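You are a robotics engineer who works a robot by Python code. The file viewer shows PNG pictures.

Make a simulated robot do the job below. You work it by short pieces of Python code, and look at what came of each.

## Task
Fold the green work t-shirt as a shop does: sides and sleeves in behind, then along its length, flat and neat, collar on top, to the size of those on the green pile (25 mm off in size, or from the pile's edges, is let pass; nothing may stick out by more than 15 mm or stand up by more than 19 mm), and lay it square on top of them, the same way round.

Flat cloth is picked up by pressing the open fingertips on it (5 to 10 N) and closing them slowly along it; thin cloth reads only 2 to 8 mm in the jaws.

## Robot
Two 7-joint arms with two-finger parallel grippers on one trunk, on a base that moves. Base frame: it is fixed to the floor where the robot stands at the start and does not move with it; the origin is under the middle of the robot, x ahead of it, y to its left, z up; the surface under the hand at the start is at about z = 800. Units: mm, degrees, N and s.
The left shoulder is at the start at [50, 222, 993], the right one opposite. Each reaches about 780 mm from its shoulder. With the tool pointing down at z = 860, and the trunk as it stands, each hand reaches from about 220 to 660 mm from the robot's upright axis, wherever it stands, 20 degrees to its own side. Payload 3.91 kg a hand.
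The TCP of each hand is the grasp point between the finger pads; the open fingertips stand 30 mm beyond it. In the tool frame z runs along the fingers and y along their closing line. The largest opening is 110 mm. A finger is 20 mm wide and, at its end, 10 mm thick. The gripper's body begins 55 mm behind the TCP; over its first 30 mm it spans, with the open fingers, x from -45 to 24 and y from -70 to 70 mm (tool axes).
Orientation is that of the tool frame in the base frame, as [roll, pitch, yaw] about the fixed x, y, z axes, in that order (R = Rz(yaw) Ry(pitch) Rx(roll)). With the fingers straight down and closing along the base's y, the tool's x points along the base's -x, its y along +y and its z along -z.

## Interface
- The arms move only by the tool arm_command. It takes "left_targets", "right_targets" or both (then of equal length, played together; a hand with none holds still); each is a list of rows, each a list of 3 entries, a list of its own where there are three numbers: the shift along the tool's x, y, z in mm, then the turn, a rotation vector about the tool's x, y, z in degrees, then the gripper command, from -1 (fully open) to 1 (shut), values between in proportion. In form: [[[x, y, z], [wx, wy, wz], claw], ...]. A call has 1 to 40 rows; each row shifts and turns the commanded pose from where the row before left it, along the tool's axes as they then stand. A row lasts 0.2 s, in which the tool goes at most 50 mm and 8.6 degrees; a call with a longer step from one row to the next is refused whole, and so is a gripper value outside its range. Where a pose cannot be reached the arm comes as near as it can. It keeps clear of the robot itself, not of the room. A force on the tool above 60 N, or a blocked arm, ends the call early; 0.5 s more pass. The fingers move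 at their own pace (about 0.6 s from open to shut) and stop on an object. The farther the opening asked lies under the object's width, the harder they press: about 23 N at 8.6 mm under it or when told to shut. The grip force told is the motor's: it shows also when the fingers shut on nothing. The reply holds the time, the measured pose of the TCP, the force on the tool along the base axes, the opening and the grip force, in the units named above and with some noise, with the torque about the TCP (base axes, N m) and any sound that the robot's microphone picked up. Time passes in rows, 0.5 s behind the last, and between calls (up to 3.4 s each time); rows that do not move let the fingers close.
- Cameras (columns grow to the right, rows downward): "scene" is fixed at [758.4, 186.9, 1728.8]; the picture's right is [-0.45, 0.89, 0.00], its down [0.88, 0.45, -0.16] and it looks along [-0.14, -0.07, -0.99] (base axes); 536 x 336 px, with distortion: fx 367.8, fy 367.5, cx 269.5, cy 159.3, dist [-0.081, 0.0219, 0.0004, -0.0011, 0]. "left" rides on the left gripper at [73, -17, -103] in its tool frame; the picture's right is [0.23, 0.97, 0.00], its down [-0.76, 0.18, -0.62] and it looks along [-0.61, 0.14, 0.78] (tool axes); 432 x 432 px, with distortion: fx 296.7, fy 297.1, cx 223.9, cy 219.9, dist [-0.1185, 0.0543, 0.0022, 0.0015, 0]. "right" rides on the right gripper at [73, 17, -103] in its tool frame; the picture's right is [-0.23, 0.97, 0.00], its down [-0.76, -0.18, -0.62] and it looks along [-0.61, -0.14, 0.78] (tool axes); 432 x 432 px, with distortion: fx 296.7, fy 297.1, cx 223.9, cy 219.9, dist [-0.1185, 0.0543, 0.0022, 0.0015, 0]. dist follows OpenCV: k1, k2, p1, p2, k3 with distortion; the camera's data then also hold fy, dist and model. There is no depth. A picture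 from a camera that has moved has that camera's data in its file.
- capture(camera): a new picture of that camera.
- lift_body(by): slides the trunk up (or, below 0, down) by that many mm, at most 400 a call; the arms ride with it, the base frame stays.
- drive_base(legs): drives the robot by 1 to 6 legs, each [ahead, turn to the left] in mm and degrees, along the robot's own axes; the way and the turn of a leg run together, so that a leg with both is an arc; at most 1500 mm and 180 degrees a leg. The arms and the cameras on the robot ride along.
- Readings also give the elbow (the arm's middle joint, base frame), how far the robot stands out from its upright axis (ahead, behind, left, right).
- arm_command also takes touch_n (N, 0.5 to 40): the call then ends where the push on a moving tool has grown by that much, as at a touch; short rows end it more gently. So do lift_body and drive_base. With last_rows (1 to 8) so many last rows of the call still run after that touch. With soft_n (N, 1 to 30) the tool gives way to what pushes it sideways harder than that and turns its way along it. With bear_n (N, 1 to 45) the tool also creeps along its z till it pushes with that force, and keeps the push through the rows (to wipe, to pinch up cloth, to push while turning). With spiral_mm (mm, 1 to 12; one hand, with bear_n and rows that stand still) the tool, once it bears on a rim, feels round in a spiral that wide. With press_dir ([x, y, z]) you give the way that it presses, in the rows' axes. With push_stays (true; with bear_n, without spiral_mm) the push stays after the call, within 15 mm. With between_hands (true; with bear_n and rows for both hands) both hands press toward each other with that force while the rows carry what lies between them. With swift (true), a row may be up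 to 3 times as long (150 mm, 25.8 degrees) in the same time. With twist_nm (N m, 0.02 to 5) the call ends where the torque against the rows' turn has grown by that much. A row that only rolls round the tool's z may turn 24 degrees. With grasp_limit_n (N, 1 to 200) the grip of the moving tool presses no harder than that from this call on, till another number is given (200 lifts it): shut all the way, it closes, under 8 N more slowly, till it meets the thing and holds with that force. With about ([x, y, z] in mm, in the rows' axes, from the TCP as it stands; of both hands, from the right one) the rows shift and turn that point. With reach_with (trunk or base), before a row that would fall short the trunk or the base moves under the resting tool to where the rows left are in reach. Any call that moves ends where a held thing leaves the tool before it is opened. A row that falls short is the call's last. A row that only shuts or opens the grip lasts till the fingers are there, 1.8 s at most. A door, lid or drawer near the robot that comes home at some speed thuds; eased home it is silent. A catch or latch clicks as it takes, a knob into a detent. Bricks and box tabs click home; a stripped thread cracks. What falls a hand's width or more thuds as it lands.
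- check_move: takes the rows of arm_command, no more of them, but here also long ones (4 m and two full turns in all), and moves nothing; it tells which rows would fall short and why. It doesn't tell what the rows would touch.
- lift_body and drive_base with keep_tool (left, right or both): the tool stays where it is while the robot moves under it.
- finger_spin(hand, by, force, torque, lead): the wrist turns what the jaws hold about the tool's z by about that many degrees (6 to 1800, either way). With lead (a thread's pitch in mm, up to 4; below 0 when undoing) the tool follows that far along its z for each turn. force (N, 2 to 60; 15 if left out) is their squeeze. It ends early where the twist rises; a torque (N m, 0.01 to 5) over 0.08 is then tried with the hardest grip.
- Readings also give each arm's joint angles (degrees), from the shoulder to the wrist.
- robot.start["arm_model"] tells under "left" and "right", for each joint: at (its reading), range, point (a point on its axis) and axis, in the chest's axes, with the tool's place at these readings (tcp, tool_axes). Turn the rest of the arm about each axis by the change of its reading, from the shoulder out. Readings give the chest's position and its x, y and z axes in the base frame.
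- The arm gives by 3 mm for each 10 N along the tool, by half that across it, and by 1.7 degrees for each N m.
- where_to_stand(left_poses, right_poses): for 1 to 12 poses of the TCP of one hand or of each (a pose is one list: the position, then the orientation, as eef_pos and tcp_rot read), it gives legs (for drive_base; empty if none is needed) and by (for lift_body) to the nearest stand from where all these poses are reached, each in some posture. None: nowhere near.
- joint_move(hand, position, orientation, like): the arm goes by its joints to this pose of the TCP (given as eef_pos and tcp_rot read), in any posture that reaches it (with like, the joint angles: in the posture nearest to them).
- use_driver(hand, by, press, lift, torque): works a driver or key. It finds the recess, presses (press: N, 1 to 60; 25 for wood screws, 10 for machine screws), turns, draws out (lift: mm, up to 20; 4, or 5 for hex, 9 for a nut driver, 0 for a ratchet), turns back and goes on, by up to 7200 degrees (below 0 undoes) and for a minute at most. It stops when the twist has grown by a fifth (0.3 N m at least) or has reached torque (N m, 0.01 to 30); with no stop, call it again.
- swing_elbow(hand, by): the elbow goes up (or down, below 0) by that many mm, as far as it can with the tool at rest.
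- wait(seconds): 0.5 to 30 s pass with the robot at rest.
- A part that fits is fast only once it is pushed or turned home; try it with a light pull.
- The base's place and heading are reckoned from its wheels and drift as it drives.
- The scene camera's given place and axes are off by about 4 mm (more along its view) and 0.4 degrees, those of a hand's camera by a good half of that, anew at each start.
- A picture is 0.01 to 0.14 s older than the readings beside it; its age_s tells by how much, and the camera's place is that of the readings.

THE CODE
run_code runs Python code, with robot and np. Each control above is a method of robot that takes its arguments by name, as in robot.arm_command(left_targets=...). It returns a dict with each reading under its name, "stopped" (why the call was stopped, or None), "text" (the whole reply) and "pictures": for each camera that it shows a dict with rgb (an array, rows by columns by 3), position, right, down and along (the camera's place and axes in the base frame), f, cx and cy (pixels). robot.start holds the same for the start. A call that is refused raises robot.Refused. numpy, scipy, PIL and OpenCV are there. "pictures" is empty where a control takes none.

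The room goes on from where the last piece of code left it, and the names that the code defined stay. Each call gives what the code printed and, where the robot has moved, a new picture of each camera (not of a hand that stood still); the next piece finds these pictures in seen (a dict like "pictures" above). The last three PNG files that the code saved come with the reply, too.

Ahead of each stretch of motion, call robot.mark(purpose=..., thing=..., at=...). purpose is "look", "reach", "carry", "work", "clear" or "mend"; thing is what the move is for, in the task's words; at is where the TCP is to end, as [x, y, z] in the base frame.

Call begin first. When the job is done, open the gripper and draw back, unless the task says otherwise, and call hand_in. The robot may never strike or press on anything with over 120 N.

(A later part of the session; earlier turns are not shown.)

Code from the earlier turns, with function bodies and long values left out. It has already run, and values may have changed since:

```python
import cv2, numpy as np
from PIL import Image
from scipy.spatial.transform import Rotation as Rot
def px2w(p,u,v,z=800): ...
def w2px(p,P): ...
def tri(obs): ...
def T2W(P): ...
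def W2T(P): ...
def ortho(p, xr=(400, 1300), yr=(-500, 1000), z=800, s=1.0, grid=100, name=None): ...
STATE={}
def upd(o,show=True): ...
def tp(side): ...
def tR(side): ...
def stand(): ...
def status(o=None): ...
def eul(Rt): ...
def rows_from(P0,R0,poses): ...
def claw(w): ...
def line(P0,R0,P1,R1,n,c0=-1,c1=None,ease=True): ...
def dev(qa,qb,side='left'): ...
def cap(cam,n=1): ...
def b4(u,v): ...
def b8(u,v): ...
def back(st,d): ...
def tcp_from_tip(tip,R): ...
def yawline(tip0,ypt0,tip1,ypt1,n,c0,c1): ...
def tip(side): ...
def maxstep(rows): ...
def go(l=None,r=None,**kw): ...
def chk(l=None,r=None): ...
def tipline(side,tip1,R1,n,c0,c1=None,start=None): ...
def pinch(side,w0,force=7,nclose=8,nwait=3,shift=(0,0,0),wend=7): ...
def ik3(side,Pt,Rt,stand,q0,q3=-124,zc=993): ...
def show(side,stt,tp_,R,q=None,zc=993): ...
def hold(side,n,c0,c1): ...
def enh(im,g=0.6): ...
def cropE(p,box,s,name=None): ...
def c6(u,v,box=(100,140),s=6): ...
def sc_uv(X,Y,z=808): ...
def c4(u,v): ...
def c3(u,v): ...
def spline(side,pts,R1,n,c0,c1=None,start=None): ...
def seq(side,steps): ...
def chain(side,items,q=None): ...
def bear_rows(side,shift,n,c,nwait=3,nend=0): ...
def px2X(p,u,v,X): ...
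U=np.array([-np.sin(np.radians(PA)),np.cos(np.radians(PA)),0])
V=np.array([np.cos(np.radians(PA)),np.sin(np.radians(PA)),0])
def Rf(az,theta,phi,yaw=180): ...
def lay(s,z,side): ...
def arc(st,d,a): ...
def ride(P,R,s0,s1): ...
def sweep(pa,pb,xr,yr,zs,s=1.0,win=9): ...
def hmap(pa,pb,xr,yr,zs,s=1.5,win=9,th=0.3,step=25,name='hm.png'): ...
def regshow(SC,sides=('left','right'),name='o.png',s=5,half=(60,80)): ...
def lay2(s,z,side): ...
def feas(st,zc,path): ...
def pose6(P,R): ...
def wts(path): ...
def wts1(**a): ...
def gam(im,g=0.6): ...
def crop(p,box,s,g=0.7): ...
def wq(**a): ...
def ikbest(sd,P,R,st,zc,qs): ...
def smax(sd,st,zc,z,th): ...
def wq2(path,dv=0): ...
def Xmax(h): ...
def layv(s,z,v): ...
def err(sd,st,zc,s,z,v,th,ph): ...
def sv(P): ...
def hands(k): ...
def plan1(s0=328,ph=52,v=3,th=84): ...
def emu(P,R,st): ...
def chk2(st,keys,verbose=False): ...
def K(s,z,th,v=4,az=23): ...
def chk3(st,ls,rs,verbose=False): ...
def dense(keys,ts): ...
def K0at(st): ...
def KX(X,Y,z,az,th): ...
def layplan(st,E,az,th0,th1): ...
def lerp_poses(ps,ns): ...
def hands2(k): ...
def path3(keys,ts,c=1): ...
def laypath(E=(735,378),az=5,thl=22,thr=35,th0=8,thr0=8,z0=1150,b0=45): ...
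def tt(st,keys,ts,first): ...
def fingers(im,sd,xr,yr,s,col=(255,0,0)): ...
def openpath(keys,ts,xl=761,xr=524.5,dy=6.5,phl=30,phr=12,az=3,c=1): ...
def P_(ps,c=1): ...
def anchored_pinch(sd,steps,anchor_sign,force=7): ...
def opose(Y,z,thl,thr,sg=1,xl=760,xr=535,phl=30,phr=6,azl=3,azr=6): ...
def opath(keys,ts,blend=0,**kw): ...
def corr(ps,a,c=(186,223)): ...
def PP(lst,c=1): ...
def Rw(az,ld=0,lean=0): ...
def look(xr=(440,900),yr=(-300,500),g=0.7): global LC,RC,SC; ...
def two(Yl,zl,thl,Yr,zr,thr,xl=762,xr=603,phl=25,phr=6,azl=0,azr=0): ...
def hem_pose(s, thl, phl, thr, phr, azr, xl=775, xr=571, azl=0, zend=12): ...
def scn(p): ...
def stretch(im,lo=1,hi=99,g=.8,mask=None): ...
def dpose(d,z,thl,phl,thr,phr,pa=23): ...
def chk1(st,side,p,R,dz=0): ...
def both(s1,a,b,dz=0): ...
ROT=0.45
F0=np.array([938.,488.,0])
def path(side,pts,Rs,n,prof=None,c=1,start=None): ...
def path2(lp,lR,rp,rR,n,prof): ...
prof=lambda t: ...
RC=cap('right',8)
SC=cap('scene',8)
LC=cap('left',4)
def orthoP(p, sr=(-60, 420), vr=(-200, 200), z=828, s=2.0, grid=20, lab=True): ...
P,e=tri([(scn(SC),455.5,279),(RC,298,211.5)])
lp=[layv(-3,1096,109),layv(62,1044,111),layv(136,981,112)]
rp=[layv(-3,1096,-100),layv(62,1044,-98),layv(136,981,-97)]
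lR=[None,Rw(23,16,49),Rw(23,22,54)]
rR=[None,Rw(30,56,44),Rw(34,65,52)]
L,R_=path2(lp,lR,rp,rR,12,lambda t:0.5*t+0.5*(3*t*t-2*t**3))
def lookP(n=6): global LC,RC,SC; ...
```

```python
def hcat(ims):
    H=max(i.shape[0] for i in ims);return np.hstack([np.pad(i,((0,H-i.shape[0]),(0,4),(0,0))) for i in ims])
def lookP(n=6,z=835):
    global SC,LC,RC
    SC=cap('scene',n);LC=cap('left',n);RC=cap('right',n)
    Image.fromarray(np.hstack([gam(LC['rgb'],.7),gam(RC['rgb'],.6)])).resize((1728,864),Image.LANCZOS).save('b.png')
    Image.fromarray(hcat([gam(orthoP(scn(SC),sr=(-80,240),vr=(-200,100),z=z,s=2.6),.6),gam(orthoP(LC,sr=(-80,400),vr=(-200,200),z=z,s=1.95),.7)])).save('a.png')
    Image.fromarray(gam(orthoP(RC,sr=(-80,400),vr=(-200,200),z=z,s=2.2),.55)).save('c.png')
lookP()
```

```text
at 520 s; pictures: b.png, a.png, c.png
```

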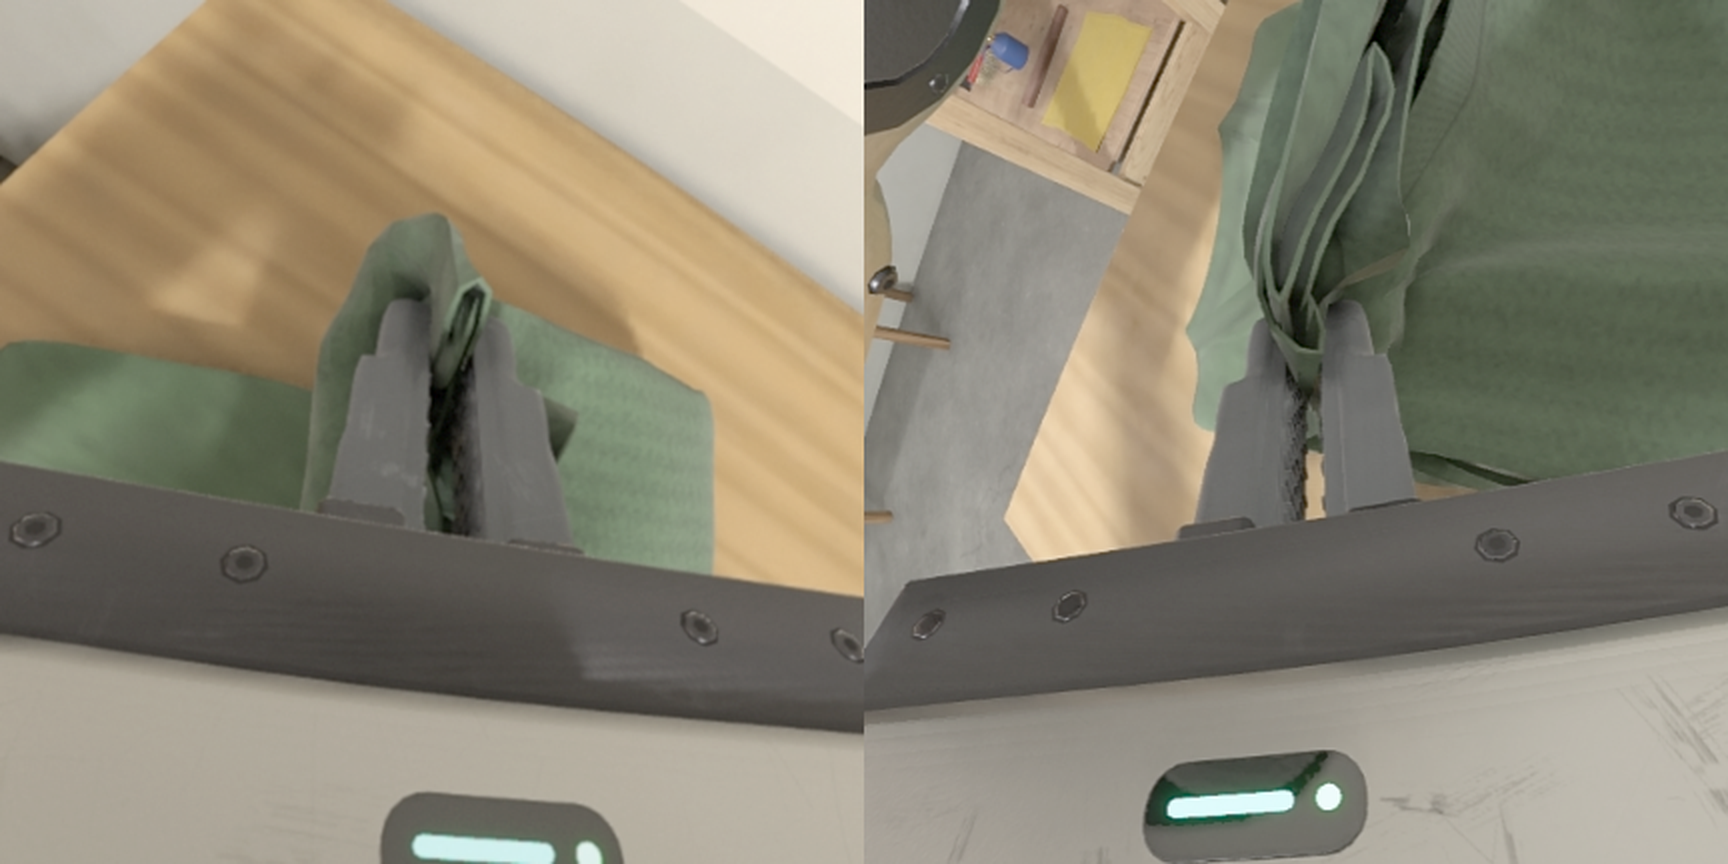

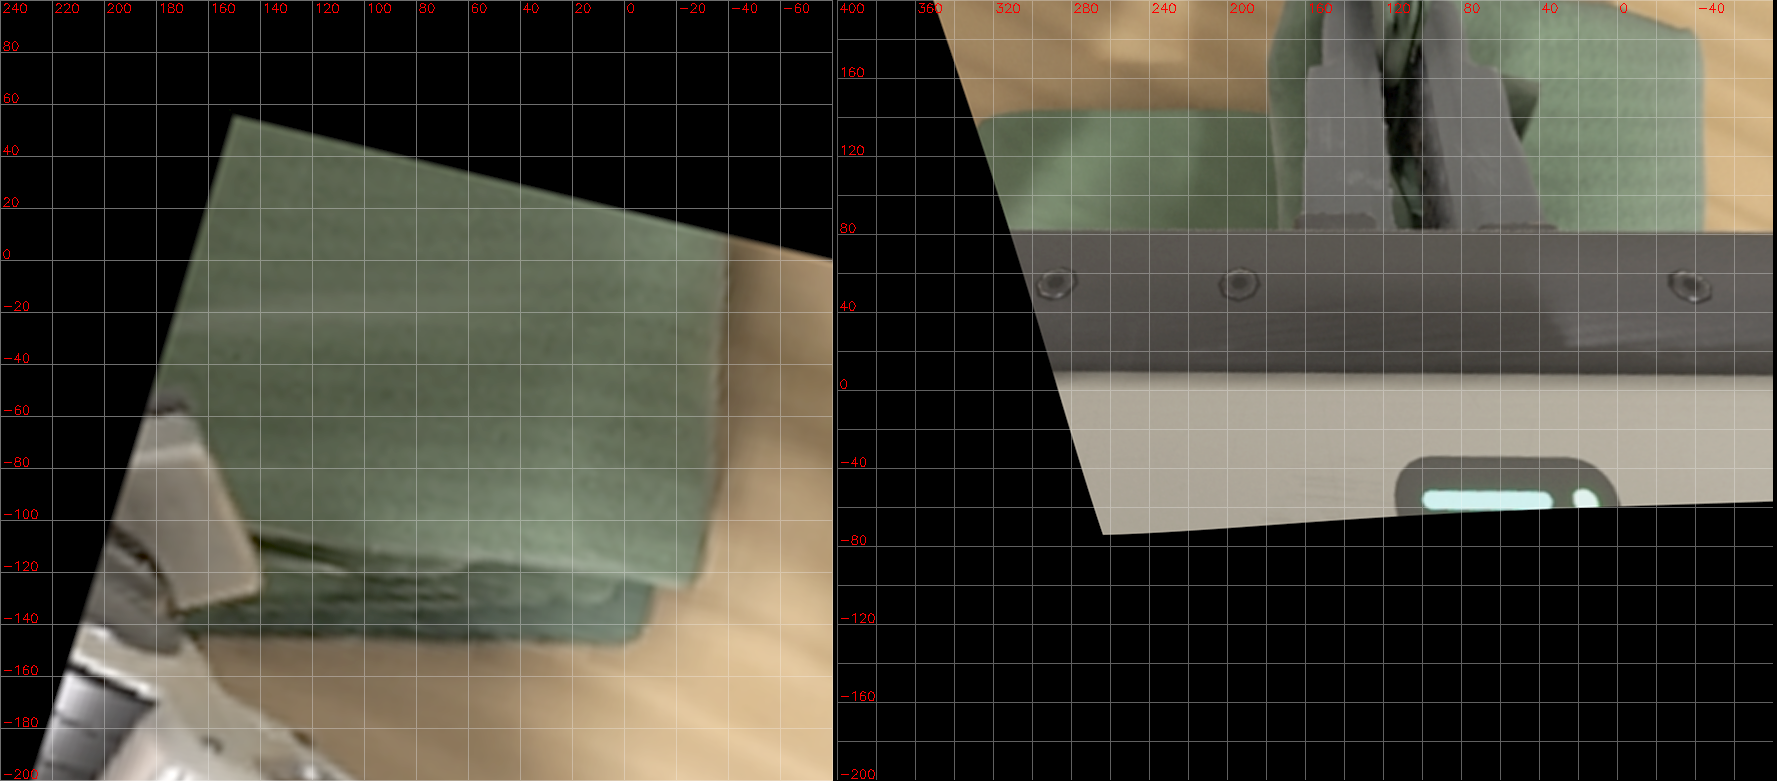

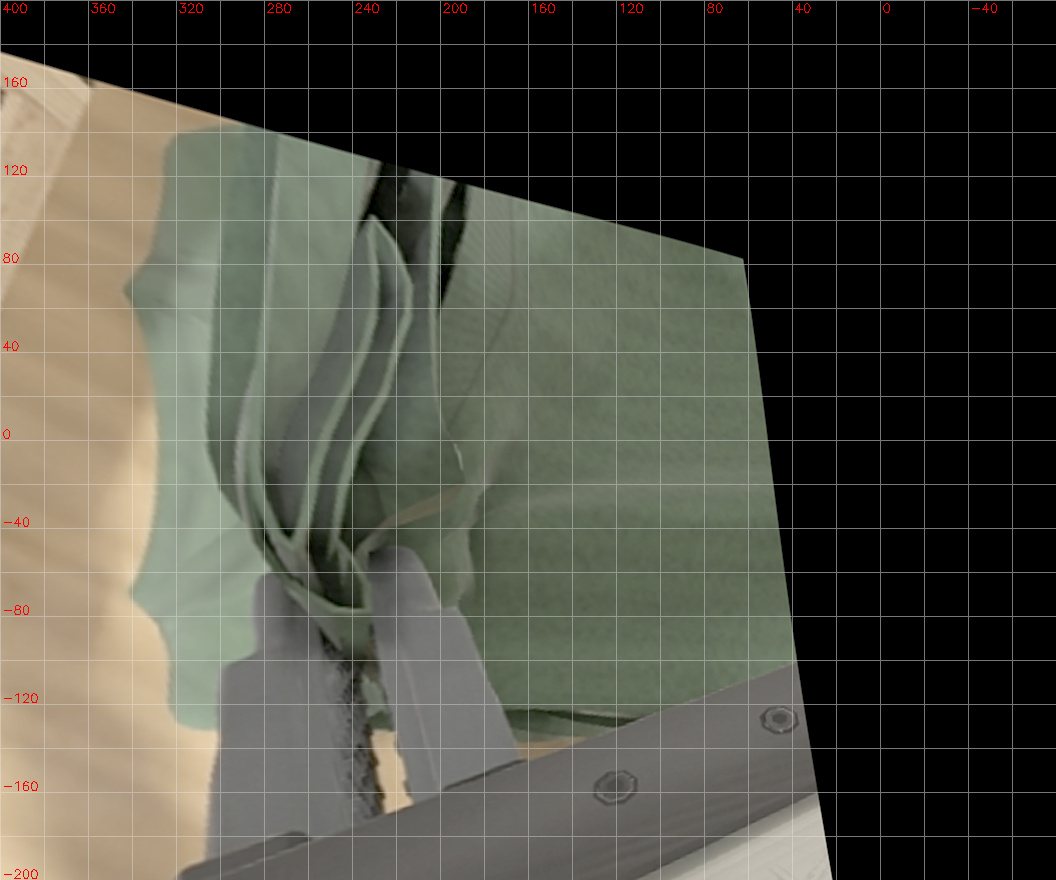

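```python
print('LC',sv(W2T(LC['position'])).round(),'RC',sv(W2T(RC['position'])).round(),'SC',sv(W2T(scn(SC)['position'])).round())
Image.fromarray(gam(LC['rgb'][100:300,130:380],.7)).resize((1250,1000),Image.LANCZOS).save('b.png')
for z in(830,845,860,875,890):
    print(z,[sv(W2T(px2w(LC,u,v,z)))[:2].round().tolist() for u,v in((354,198),(320,180),(285,165),(250,152),(357,280))],[sv(W2T(px2w(scn(SC),u,v,z)))[:2].round().tolist() for u,v in((449,279),(449,305),(453,335))])
```

```text
LC [ 155.   47. 1120.] RC [  49. -116. 1106.] SC [-420. -353. 1729.]
830 [[-45.0, 185.0], [1.0, 199.0], [45.0, 207.0], [87.0, 214.0], [-49.0, 90.0]] [[-25.0, -121.0], [-40.0, -62.0], [-48.0, 8.0]]
845 [[-34.0, 178.0], [9.0, 191.0], [51.0, 199.0], [91.0, 205.0], [-39.0, 88.0]] [[-31.0, -125.0], [-46.0, -67.0], [-54.0, 2.0]]
860 [[-24.0, 171.0], [17.0, 183.0], [56.0, 191.0], [94.0, 197.0], [-28.0, 85.0]] [[-38.0, -128.0], [-53.0, -71.0], [-60.0, -4.0]]
875 [[-14.0, 164.0], [25.0, 175.0], [62.0, 183.0], [98.0, 188.0], [-17.0, 83.0]] [[-44.0, -132.0], [-59.0, -76.0], [-67.0, -10.0]]
890 [[-3.0, 157.0], [33.0, 167.0], [68.0, 174.0], [101.0, 179.0], [-7.0, 81.0]] [[-51.0, -136.0], [-65.0, -81.0], [-73.0, -16.0]]
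at 520 s; pictures: b.png
```

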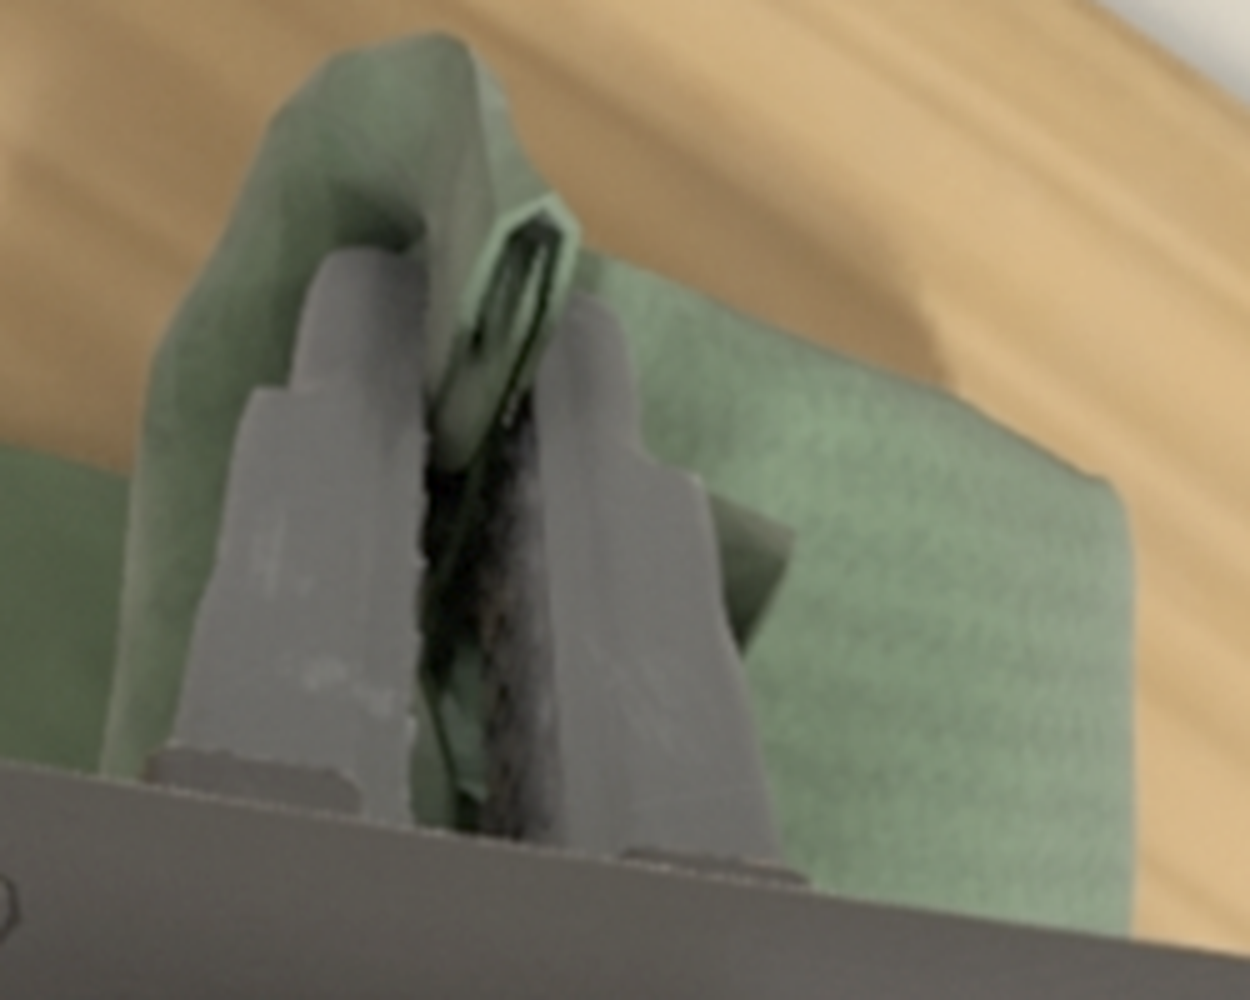

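```python
st=stand();cur_l=(tip('left'),tR('left'));cur_r=(tip('right'),tR('right'))
rs=[both((st[0],st[1],h),cur_l,cur_r) for h in(10,16,21,22.5)];print(rs,Xmax(22.5))
if all(r=='ok' for r in rs[:3]):
    robot.mark(purpose='carry',thing='green t-shirt',at=T2W(tp('left')).tolist())
    o=upd(robot.drive_base(legs=[[0,17.5]],keep_tool='both'));status(o);print(sv(tip('left')),sv(tip('right')));lookP(z=828)
```

```text
['ok', 'ok', 'ok', 'ok'] 304.24091900616537
stopped: None t 527.0
  left [960.1 654.9 998.9] F [ 1.2 -1.2  1.8] w 8.2 gf 20.0 elb [ 532.  580. 1082.] q [  92.    9.  -81.   32.   57.  -48. -146.]
  right [ 782.6  559.  1000.3] F [-2.3  0.2  0.5] w 6.2 gf 15.2 elb [ 707.  136. 1087.] q [  93.    5.  -85.   75. -115.   50.   65.]
  stand [302.2 219.5  21.3] chest [225.9, 296.5, 1070.4]
stopped: None t 527.0
  left [960.1 654.9 998.9] F [ 1.2 -1.2  1.8] w 8.2 gf 20.0 elb [ 532.  580. 1082.] q [  92.    9.  -81.   32.   57.  -48. -146.]
  right [ 782.6  559.  1000.3] F [-2.3  0.2  0.5] w 6.2 gf 15.2 elb [ 707.  136. 1087.] q [  93.    5.  -85.   75. -115.   50.   65.]
  stand [302.2 219.5  21.3] chest [225.9, 296.5, 1070.4]
[144.9984529  109.9150425  981.31408044] [142.09032948 -97.7872923  981.87258914]
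at 528 s; pictures: scene, right, left, b.png, a.png, c.png
```

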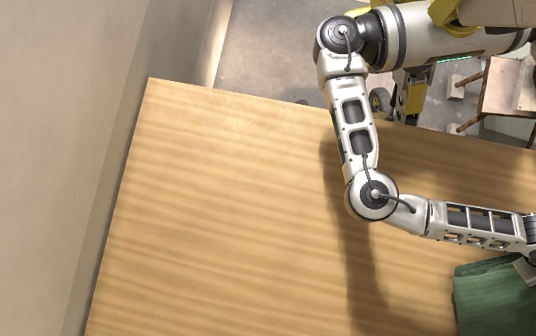

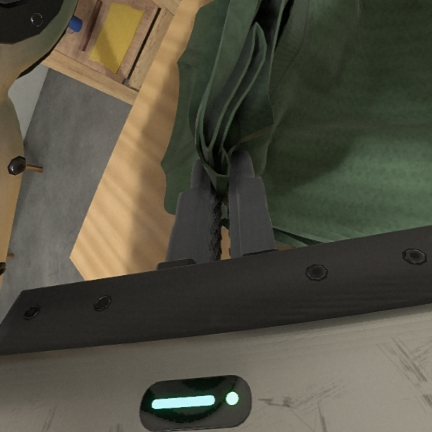

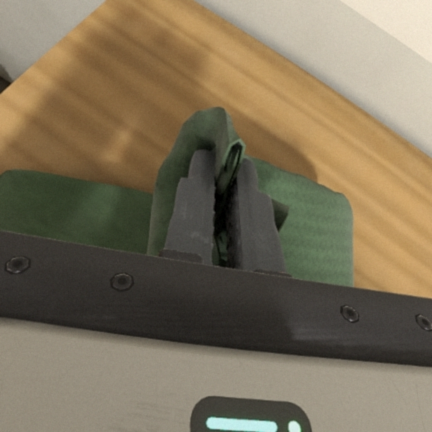

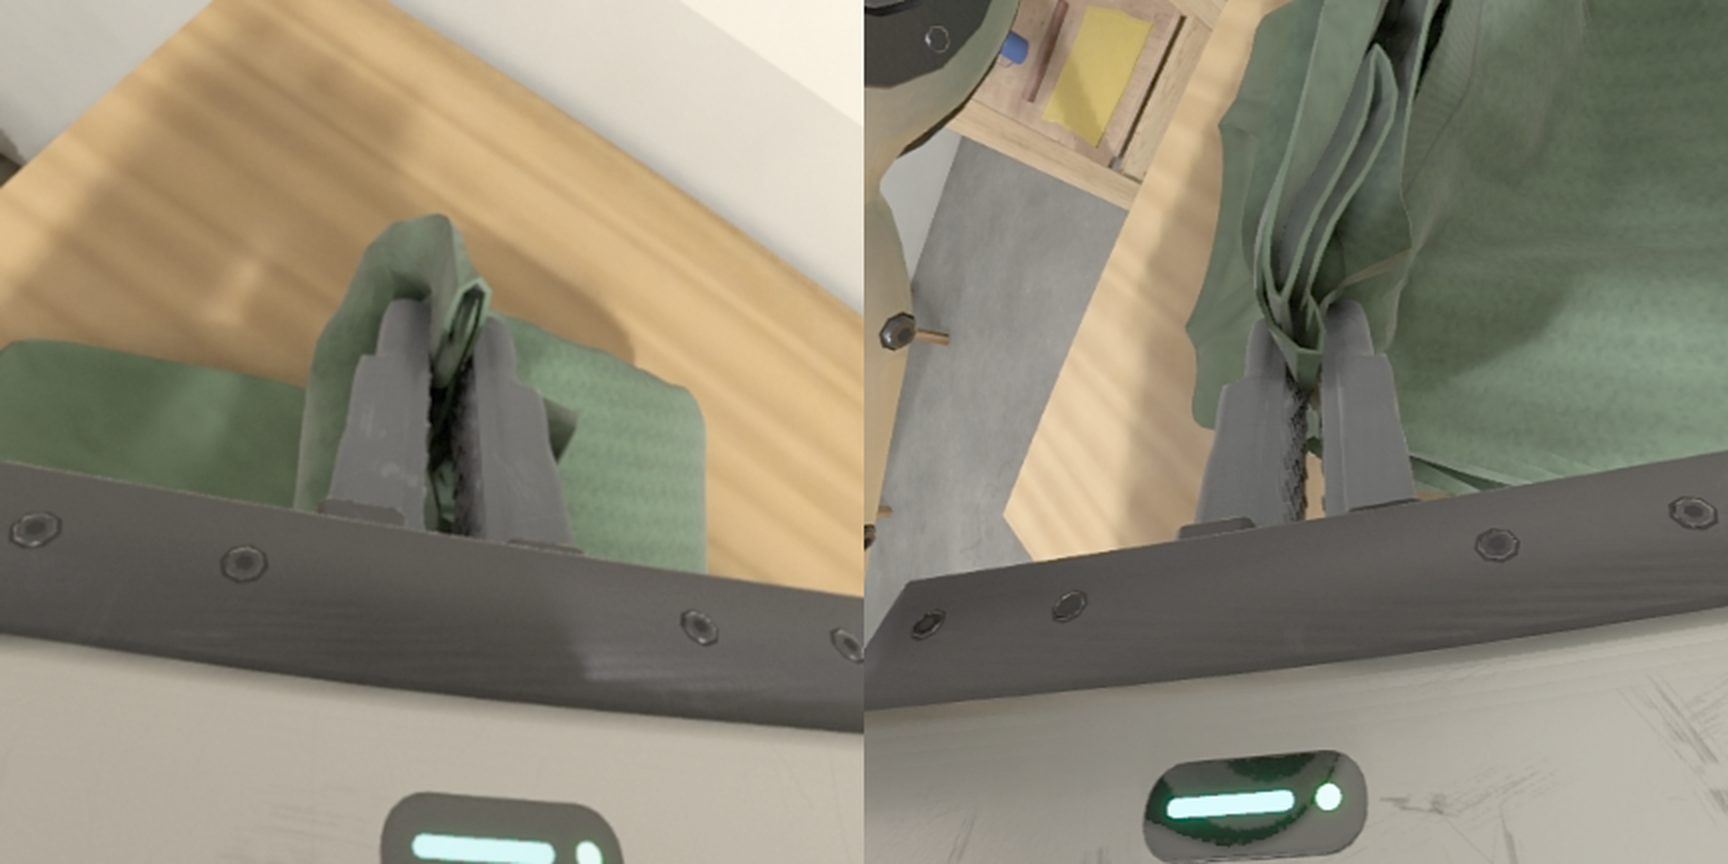

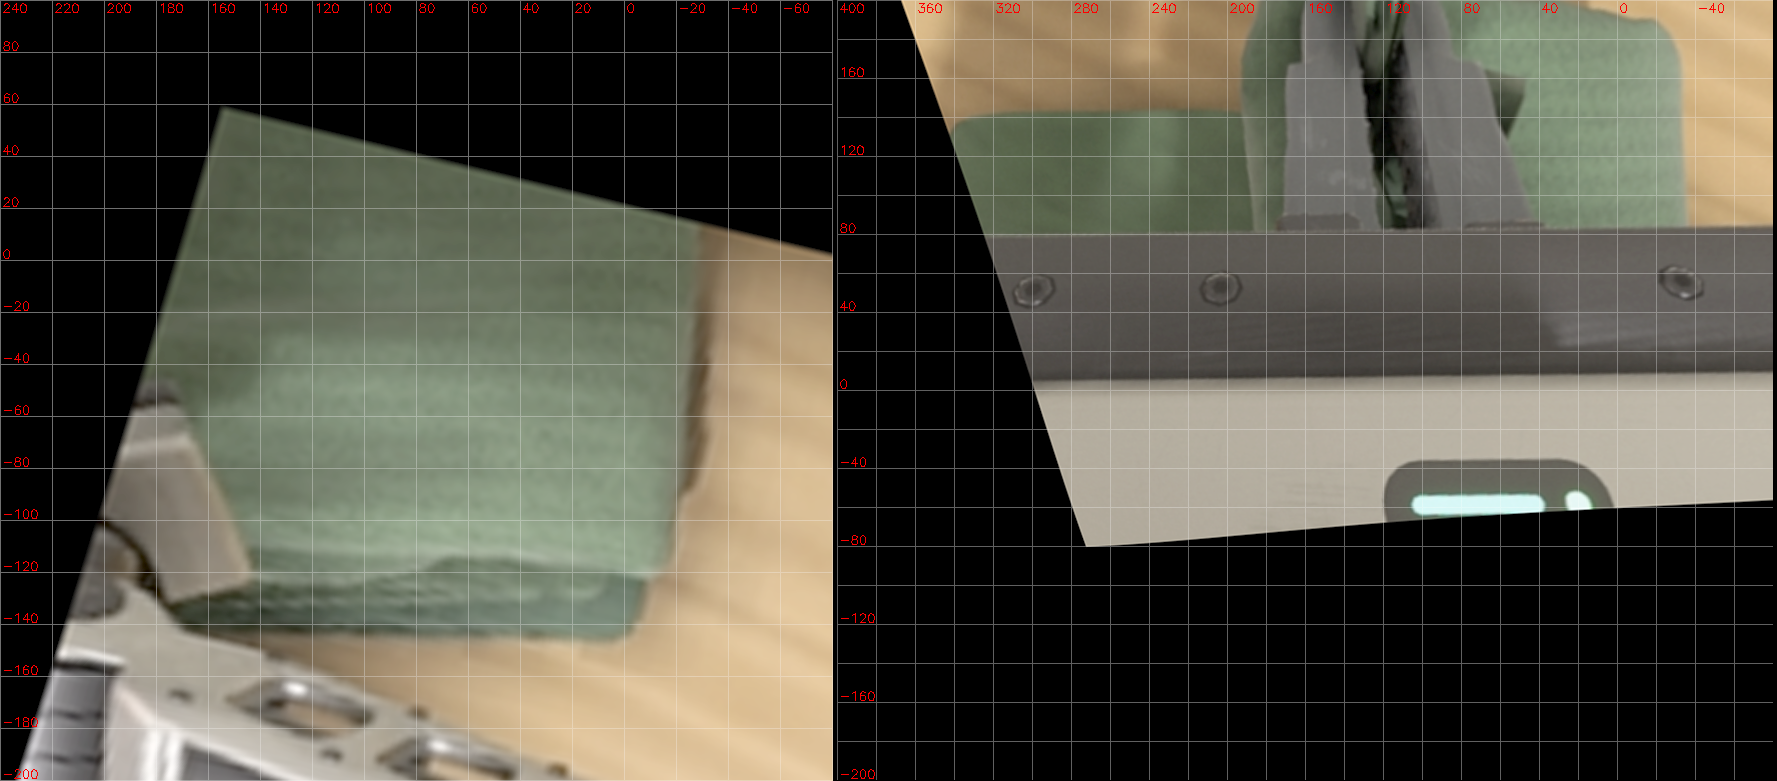

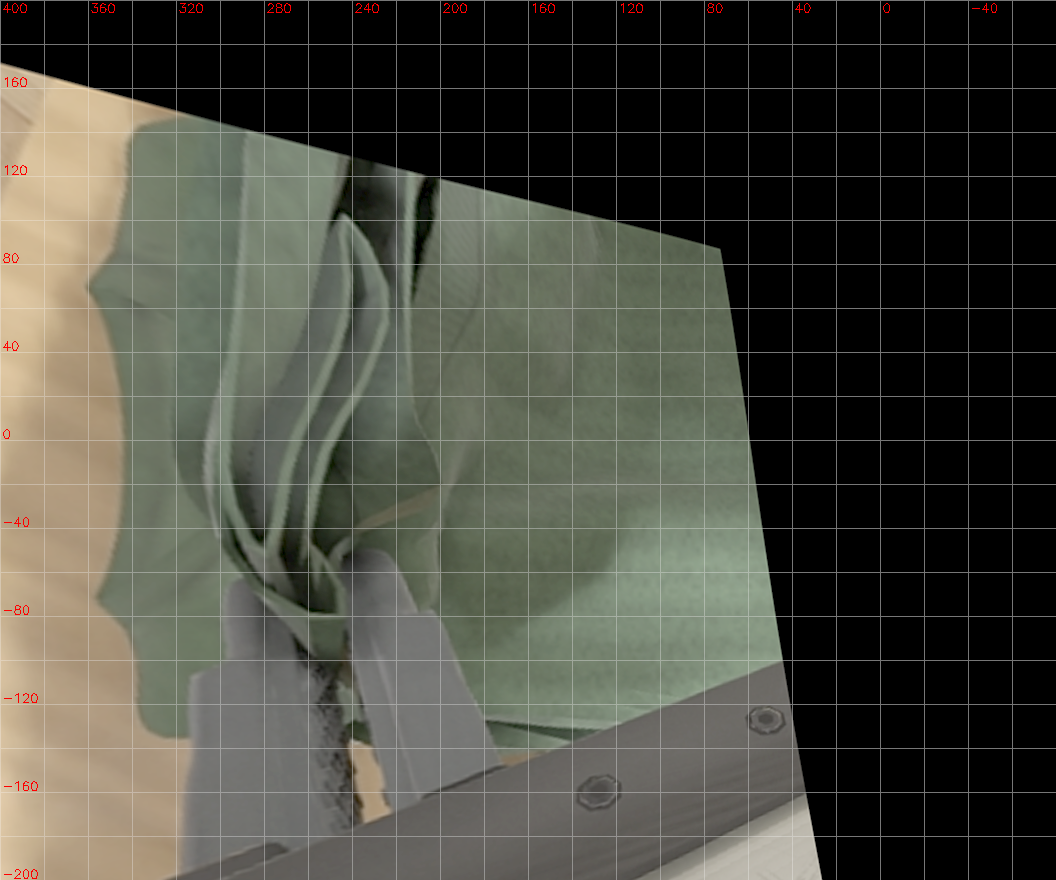

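```python
F0=F0+7.5*U+6.5*V;PA=23.8
U=np.array([-np.sin(np.radians(PA)),np.cos(np.radians(PA)),0]);V=np.array([np.cos(np.radians(PA)),np.sin(np.radians(PA)),0])
ROT+=0.8
print(F0,sv(tip('left')),sv(tip('right')))
lp=[layv(205,922,101),layv(262,872,100)];rp=[layv(205,922,-107),layv(262,872,-108)]
lR=[None,Rw(23,32,53)];rR=[None,Rw(42,80,55)]
L,R_=path2(lp,lR,rp,rR,9,lambda t:0.5*t+0.5*(3*t*t-2*t**3))
def lowest(P,R):
    cs=[P+R@np.array([x,y,z]) for x in(-45,24) for y in(-70,70) for z in(-55,-85)]
    c=min(cs,key=lambda c:c[2]);return sv(c).round()
print(lowest(*L[-1][:2]),lowest(*R_[-1][:2]))
chk(L,R_)
```

```text
[941.05279808 497.44353874   0.        ] [136.04115063 105.32474021 981.31408044] [ 136.03328814 -102.39795234  981.87258914]
[186.   9. 879.] [ 151. -149.  856.]
L (np.float64(22.7), np.float64(1.2))
R (np.float64(22.8), np.float64(1.68))
every row is in reach
at 531 s; pictures: scene
```

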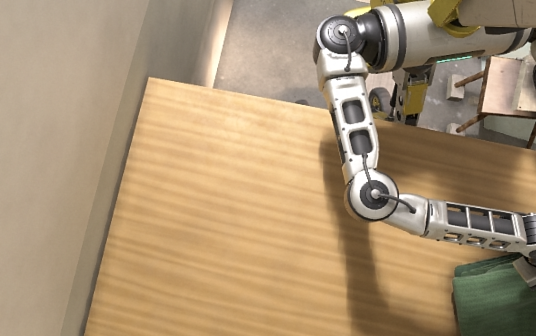

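```python
robot.mark(purpose='carry',thing='green t-shirt',at=T2W(L[-1][0]).tolist())
o=go(L,R_);status(o);print(sv(tip('left')),sv(tip('right')));lookP(z=845)
```

```text
stopped: None t 533.5
  left [906.3 764.3 890.8] F [2.1 0.1 0.5] w 8.2 gf 20.0 elb [ 494.  633. 1030.] q [  81.   21.  -84.   36.   51.  -40. -148.]
  right [732.6 668.5 889.4] F [-0.2 -0.5  0.5] w 6.2 gf 15.7 elb [ 640.  235. 1015.] q [  78.  -18.  -84.   42. -106.   33.   39.]
  stand [302.2 219.5  21.3] chest [226.0, 296.1, 1070.4]
stopped: None t 533.5
  left [906.3 764.3 890.8] F [2.1 0.1 0.5] w 8.2 gf 20.0 elb [ 494.  633. 1030.] q [  81.   21.  -84.   36.   51.  -40. -148.]
  right [732.6 668.5 889.4] F [-0.2 -0.5  0.5] w 6.2 gf 15.7 elb [ 640.  235. 1015.] q [  78.  -18.  -84.   42. -106.   33.   39.]
  stand [302.2 219.5  21.3] chest [226.0, 296.1, 1070.4]
[261.37579325  99.63075749 872.72241298] [ 261.02781137 -108.07879722  872.18671969]
at 534 s; pictures: scene, right, left, b.png, a.png, c.png
```

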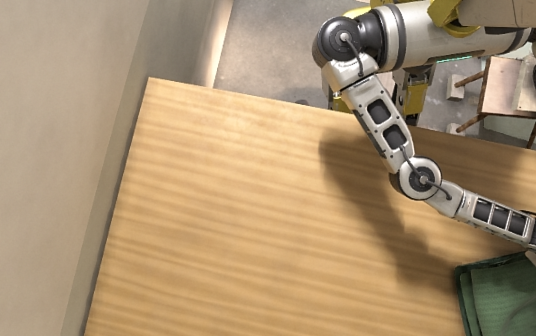

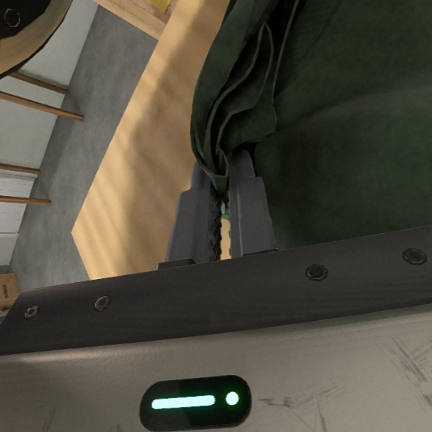

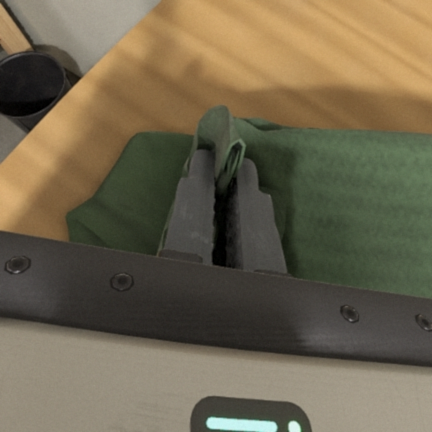

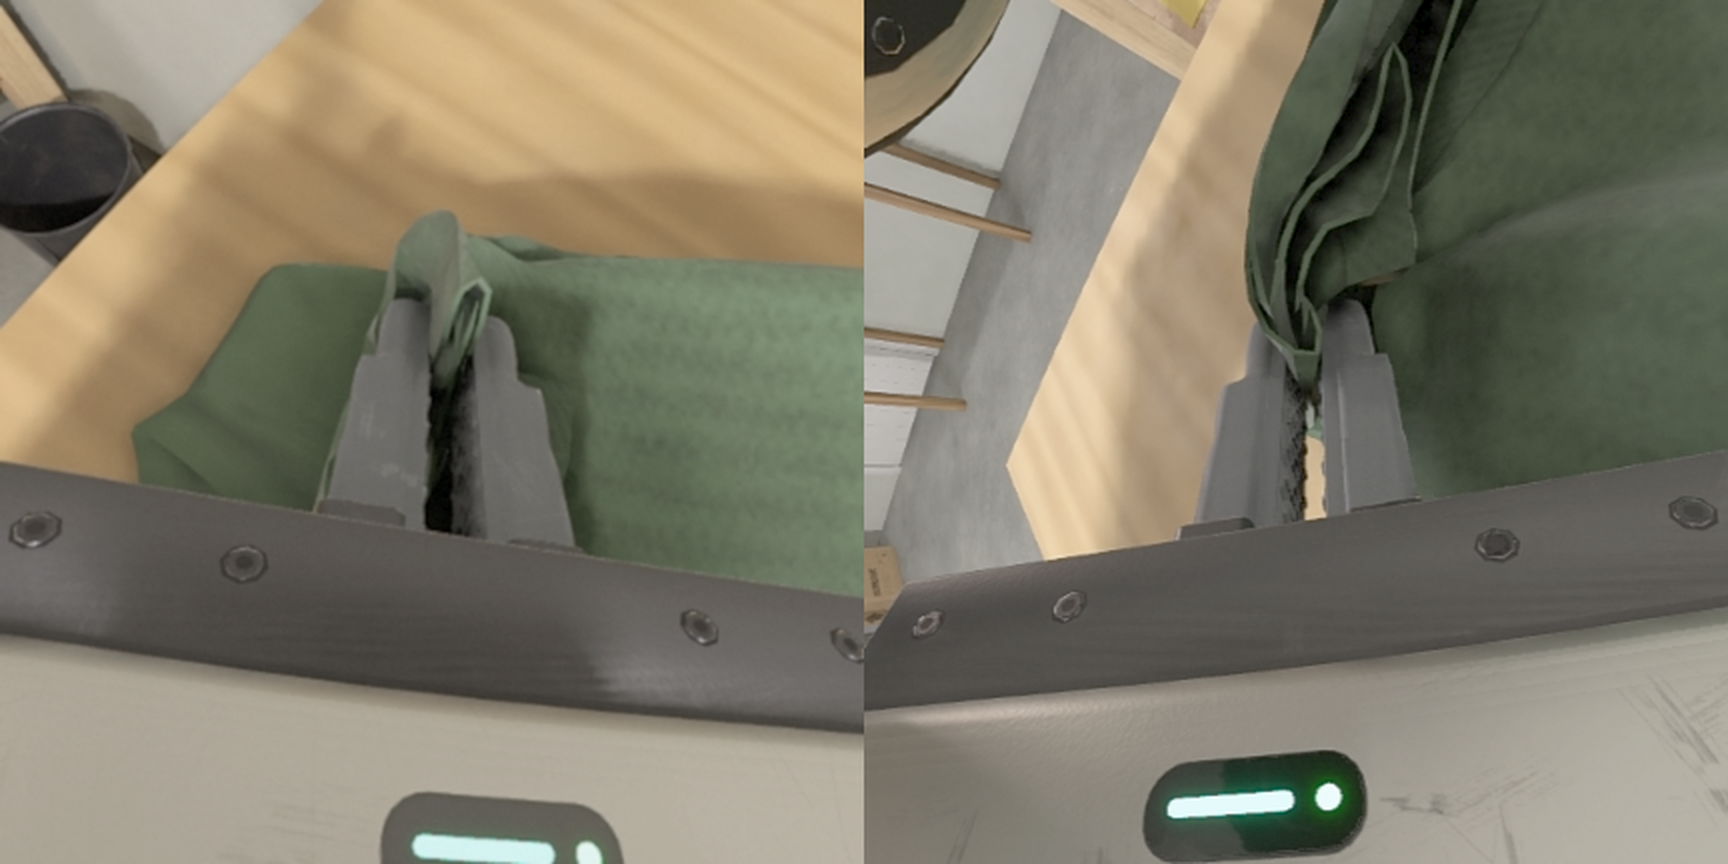

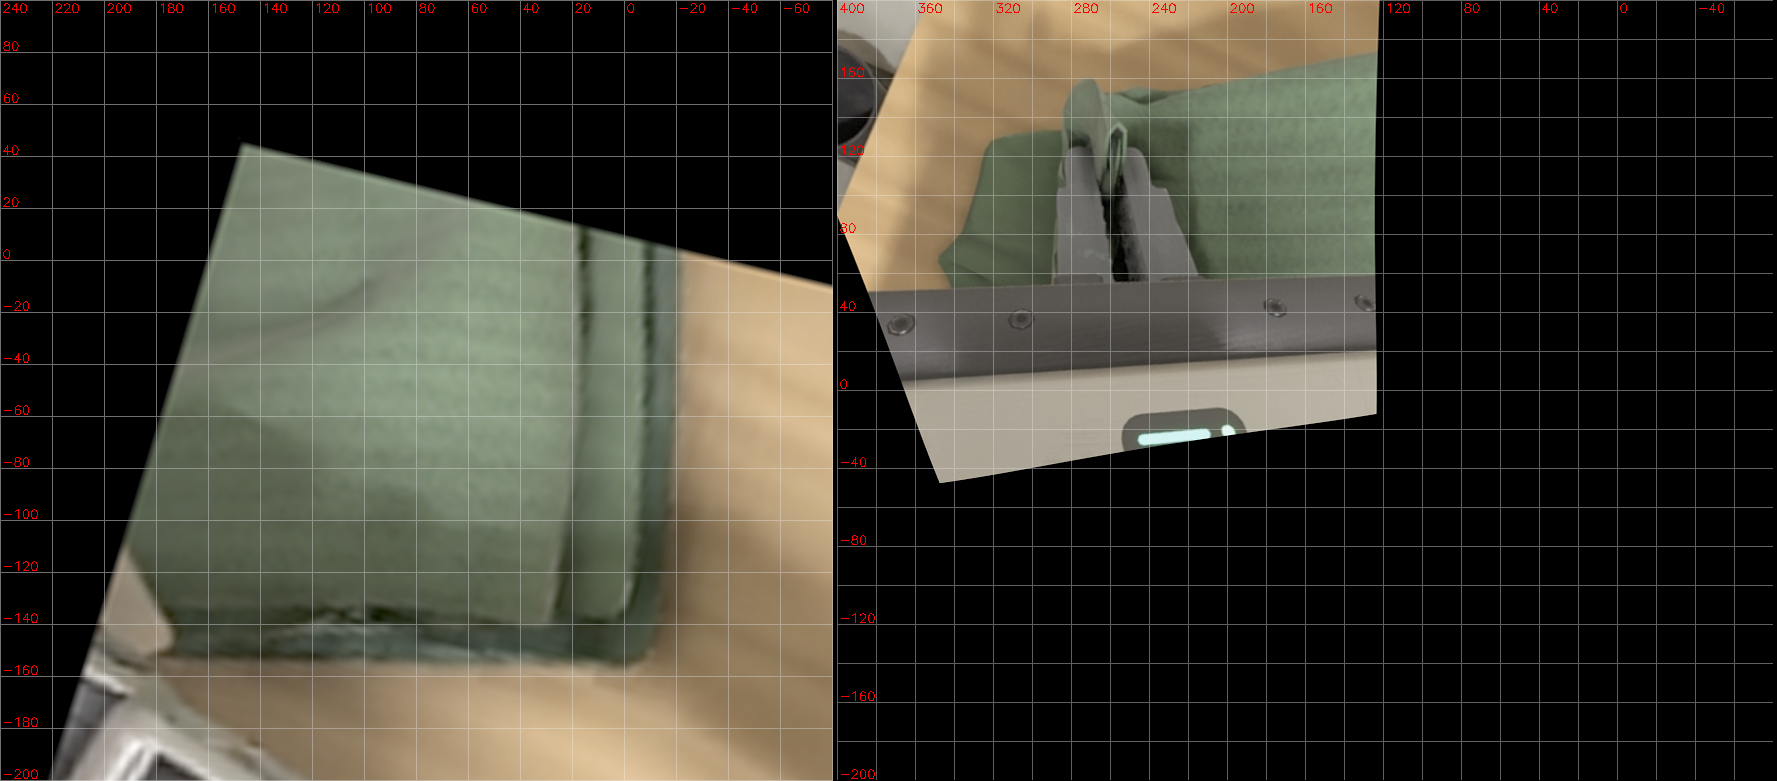

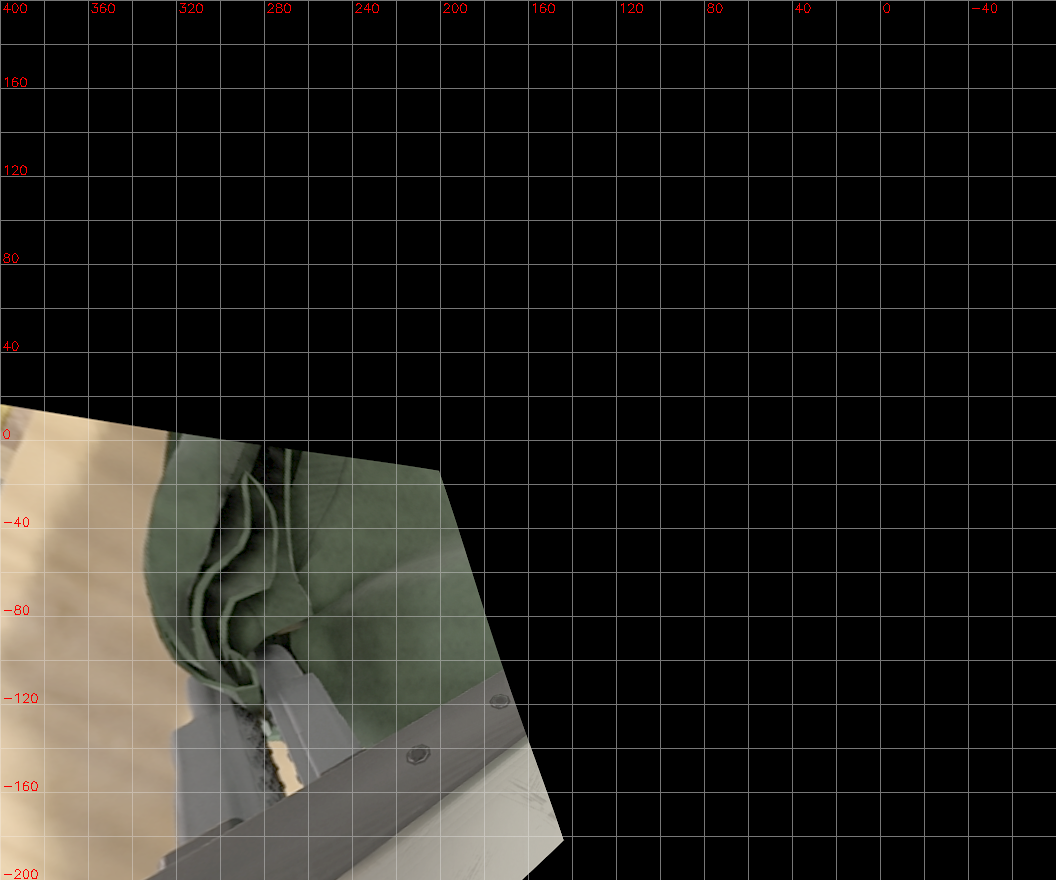

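```python
LCflat=LC;RCflat=RC;SCflat=SC
im=ortho(scn(SC),(440,1060),(0,680),z=800,s=1.8,grid=50);Image.fromarray(enh(im,.9)).save('a.png')
print(W2T(STATE['right_elbow']),tip('right')-220*tR('right')[:,2])
Image.fromarray(gam(orthoP(LC,sr=(60,400),vr=(40,320),z=800,s=3),.8)).save('b.png')
print(sv(W2T(LC['position'])))
```

```text
[ 639.91364028  234.7925318  1015.        ] [705.68748544 515.18752755 998.41744194]
[ 258.55790502   38.10886062 1013.6       ]
at 534 s; pictures: a.png, b.png
```

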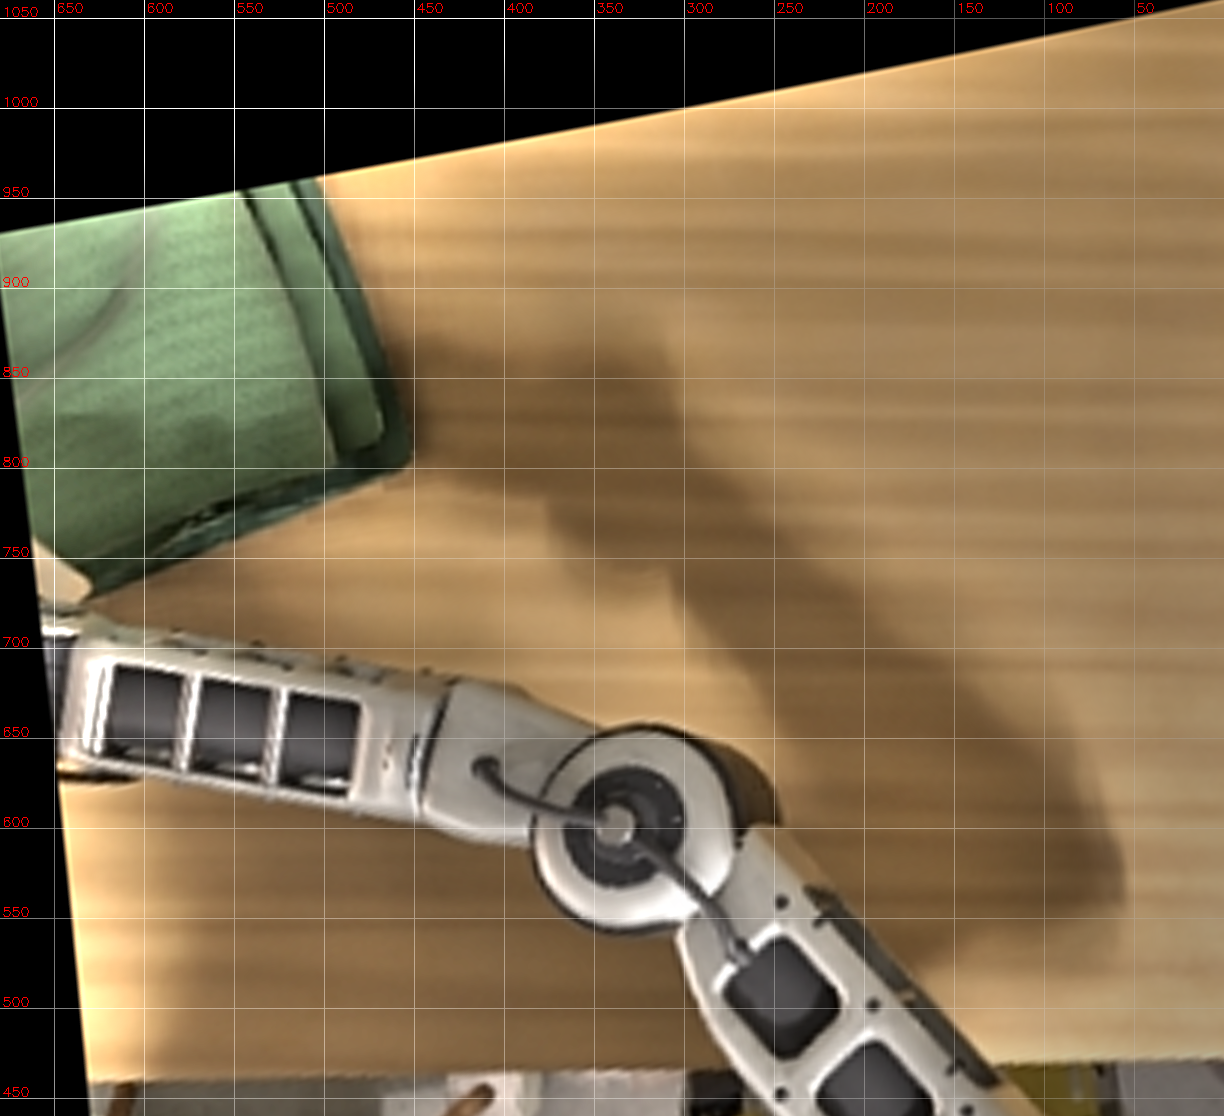

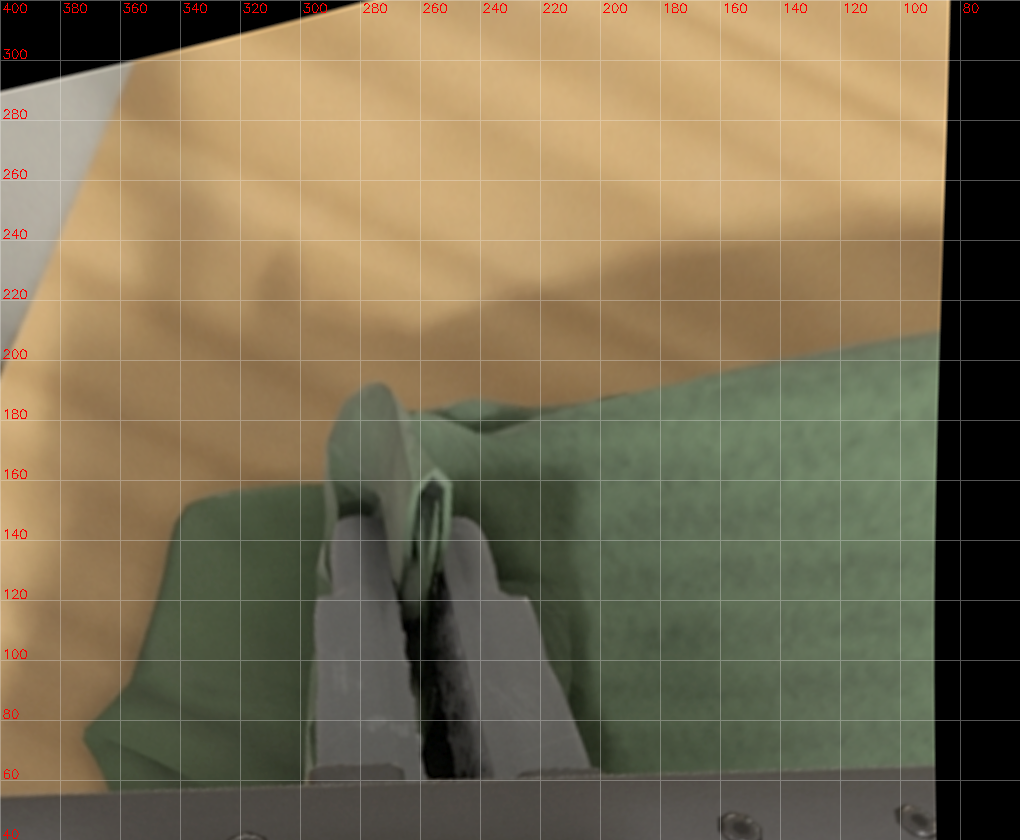

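```python
tl,Rl0=tip('left'),tR('left')
def rotV(R,a): return Rot.from_rotvec(V*np.radians(a)).as_matrix()@R
for a in(-12,-24,-34,-42):
    R=rotV(Rl0,a);P=tcp_from_tip(tl,R);camp=P+R@np.array([73,-17,-103.]);al=R@np.array([-.61,.14,.78])
    d=layv(20,860,160)-camp
    print(a,chk1(stand(),'left',tl,R),lowest(P,R),'cam',sv(camp).round(),'corner off-axis',np.degrees(np.arccos(d@al/np.linalg.norm(d)/np.linalg.norm(al))).round())
```

```text
-12 (0, '') [328.   2. 883.] cam [ 288.   38. 1010.] corner off-axis 46.0
-24 (0, '') [329.   2. 869.] cam [ 316.   38. 1001.] corner off-axis 38.0
-34 (0, '') [327.   2. 857.] cam [338.  38. 990.] corner off-axis 32.0
-42 (0, '') [325.   2. 848.] cam [353.  38. 978.] corner off-axis 27.0
at 534 s; pictures: scene
```

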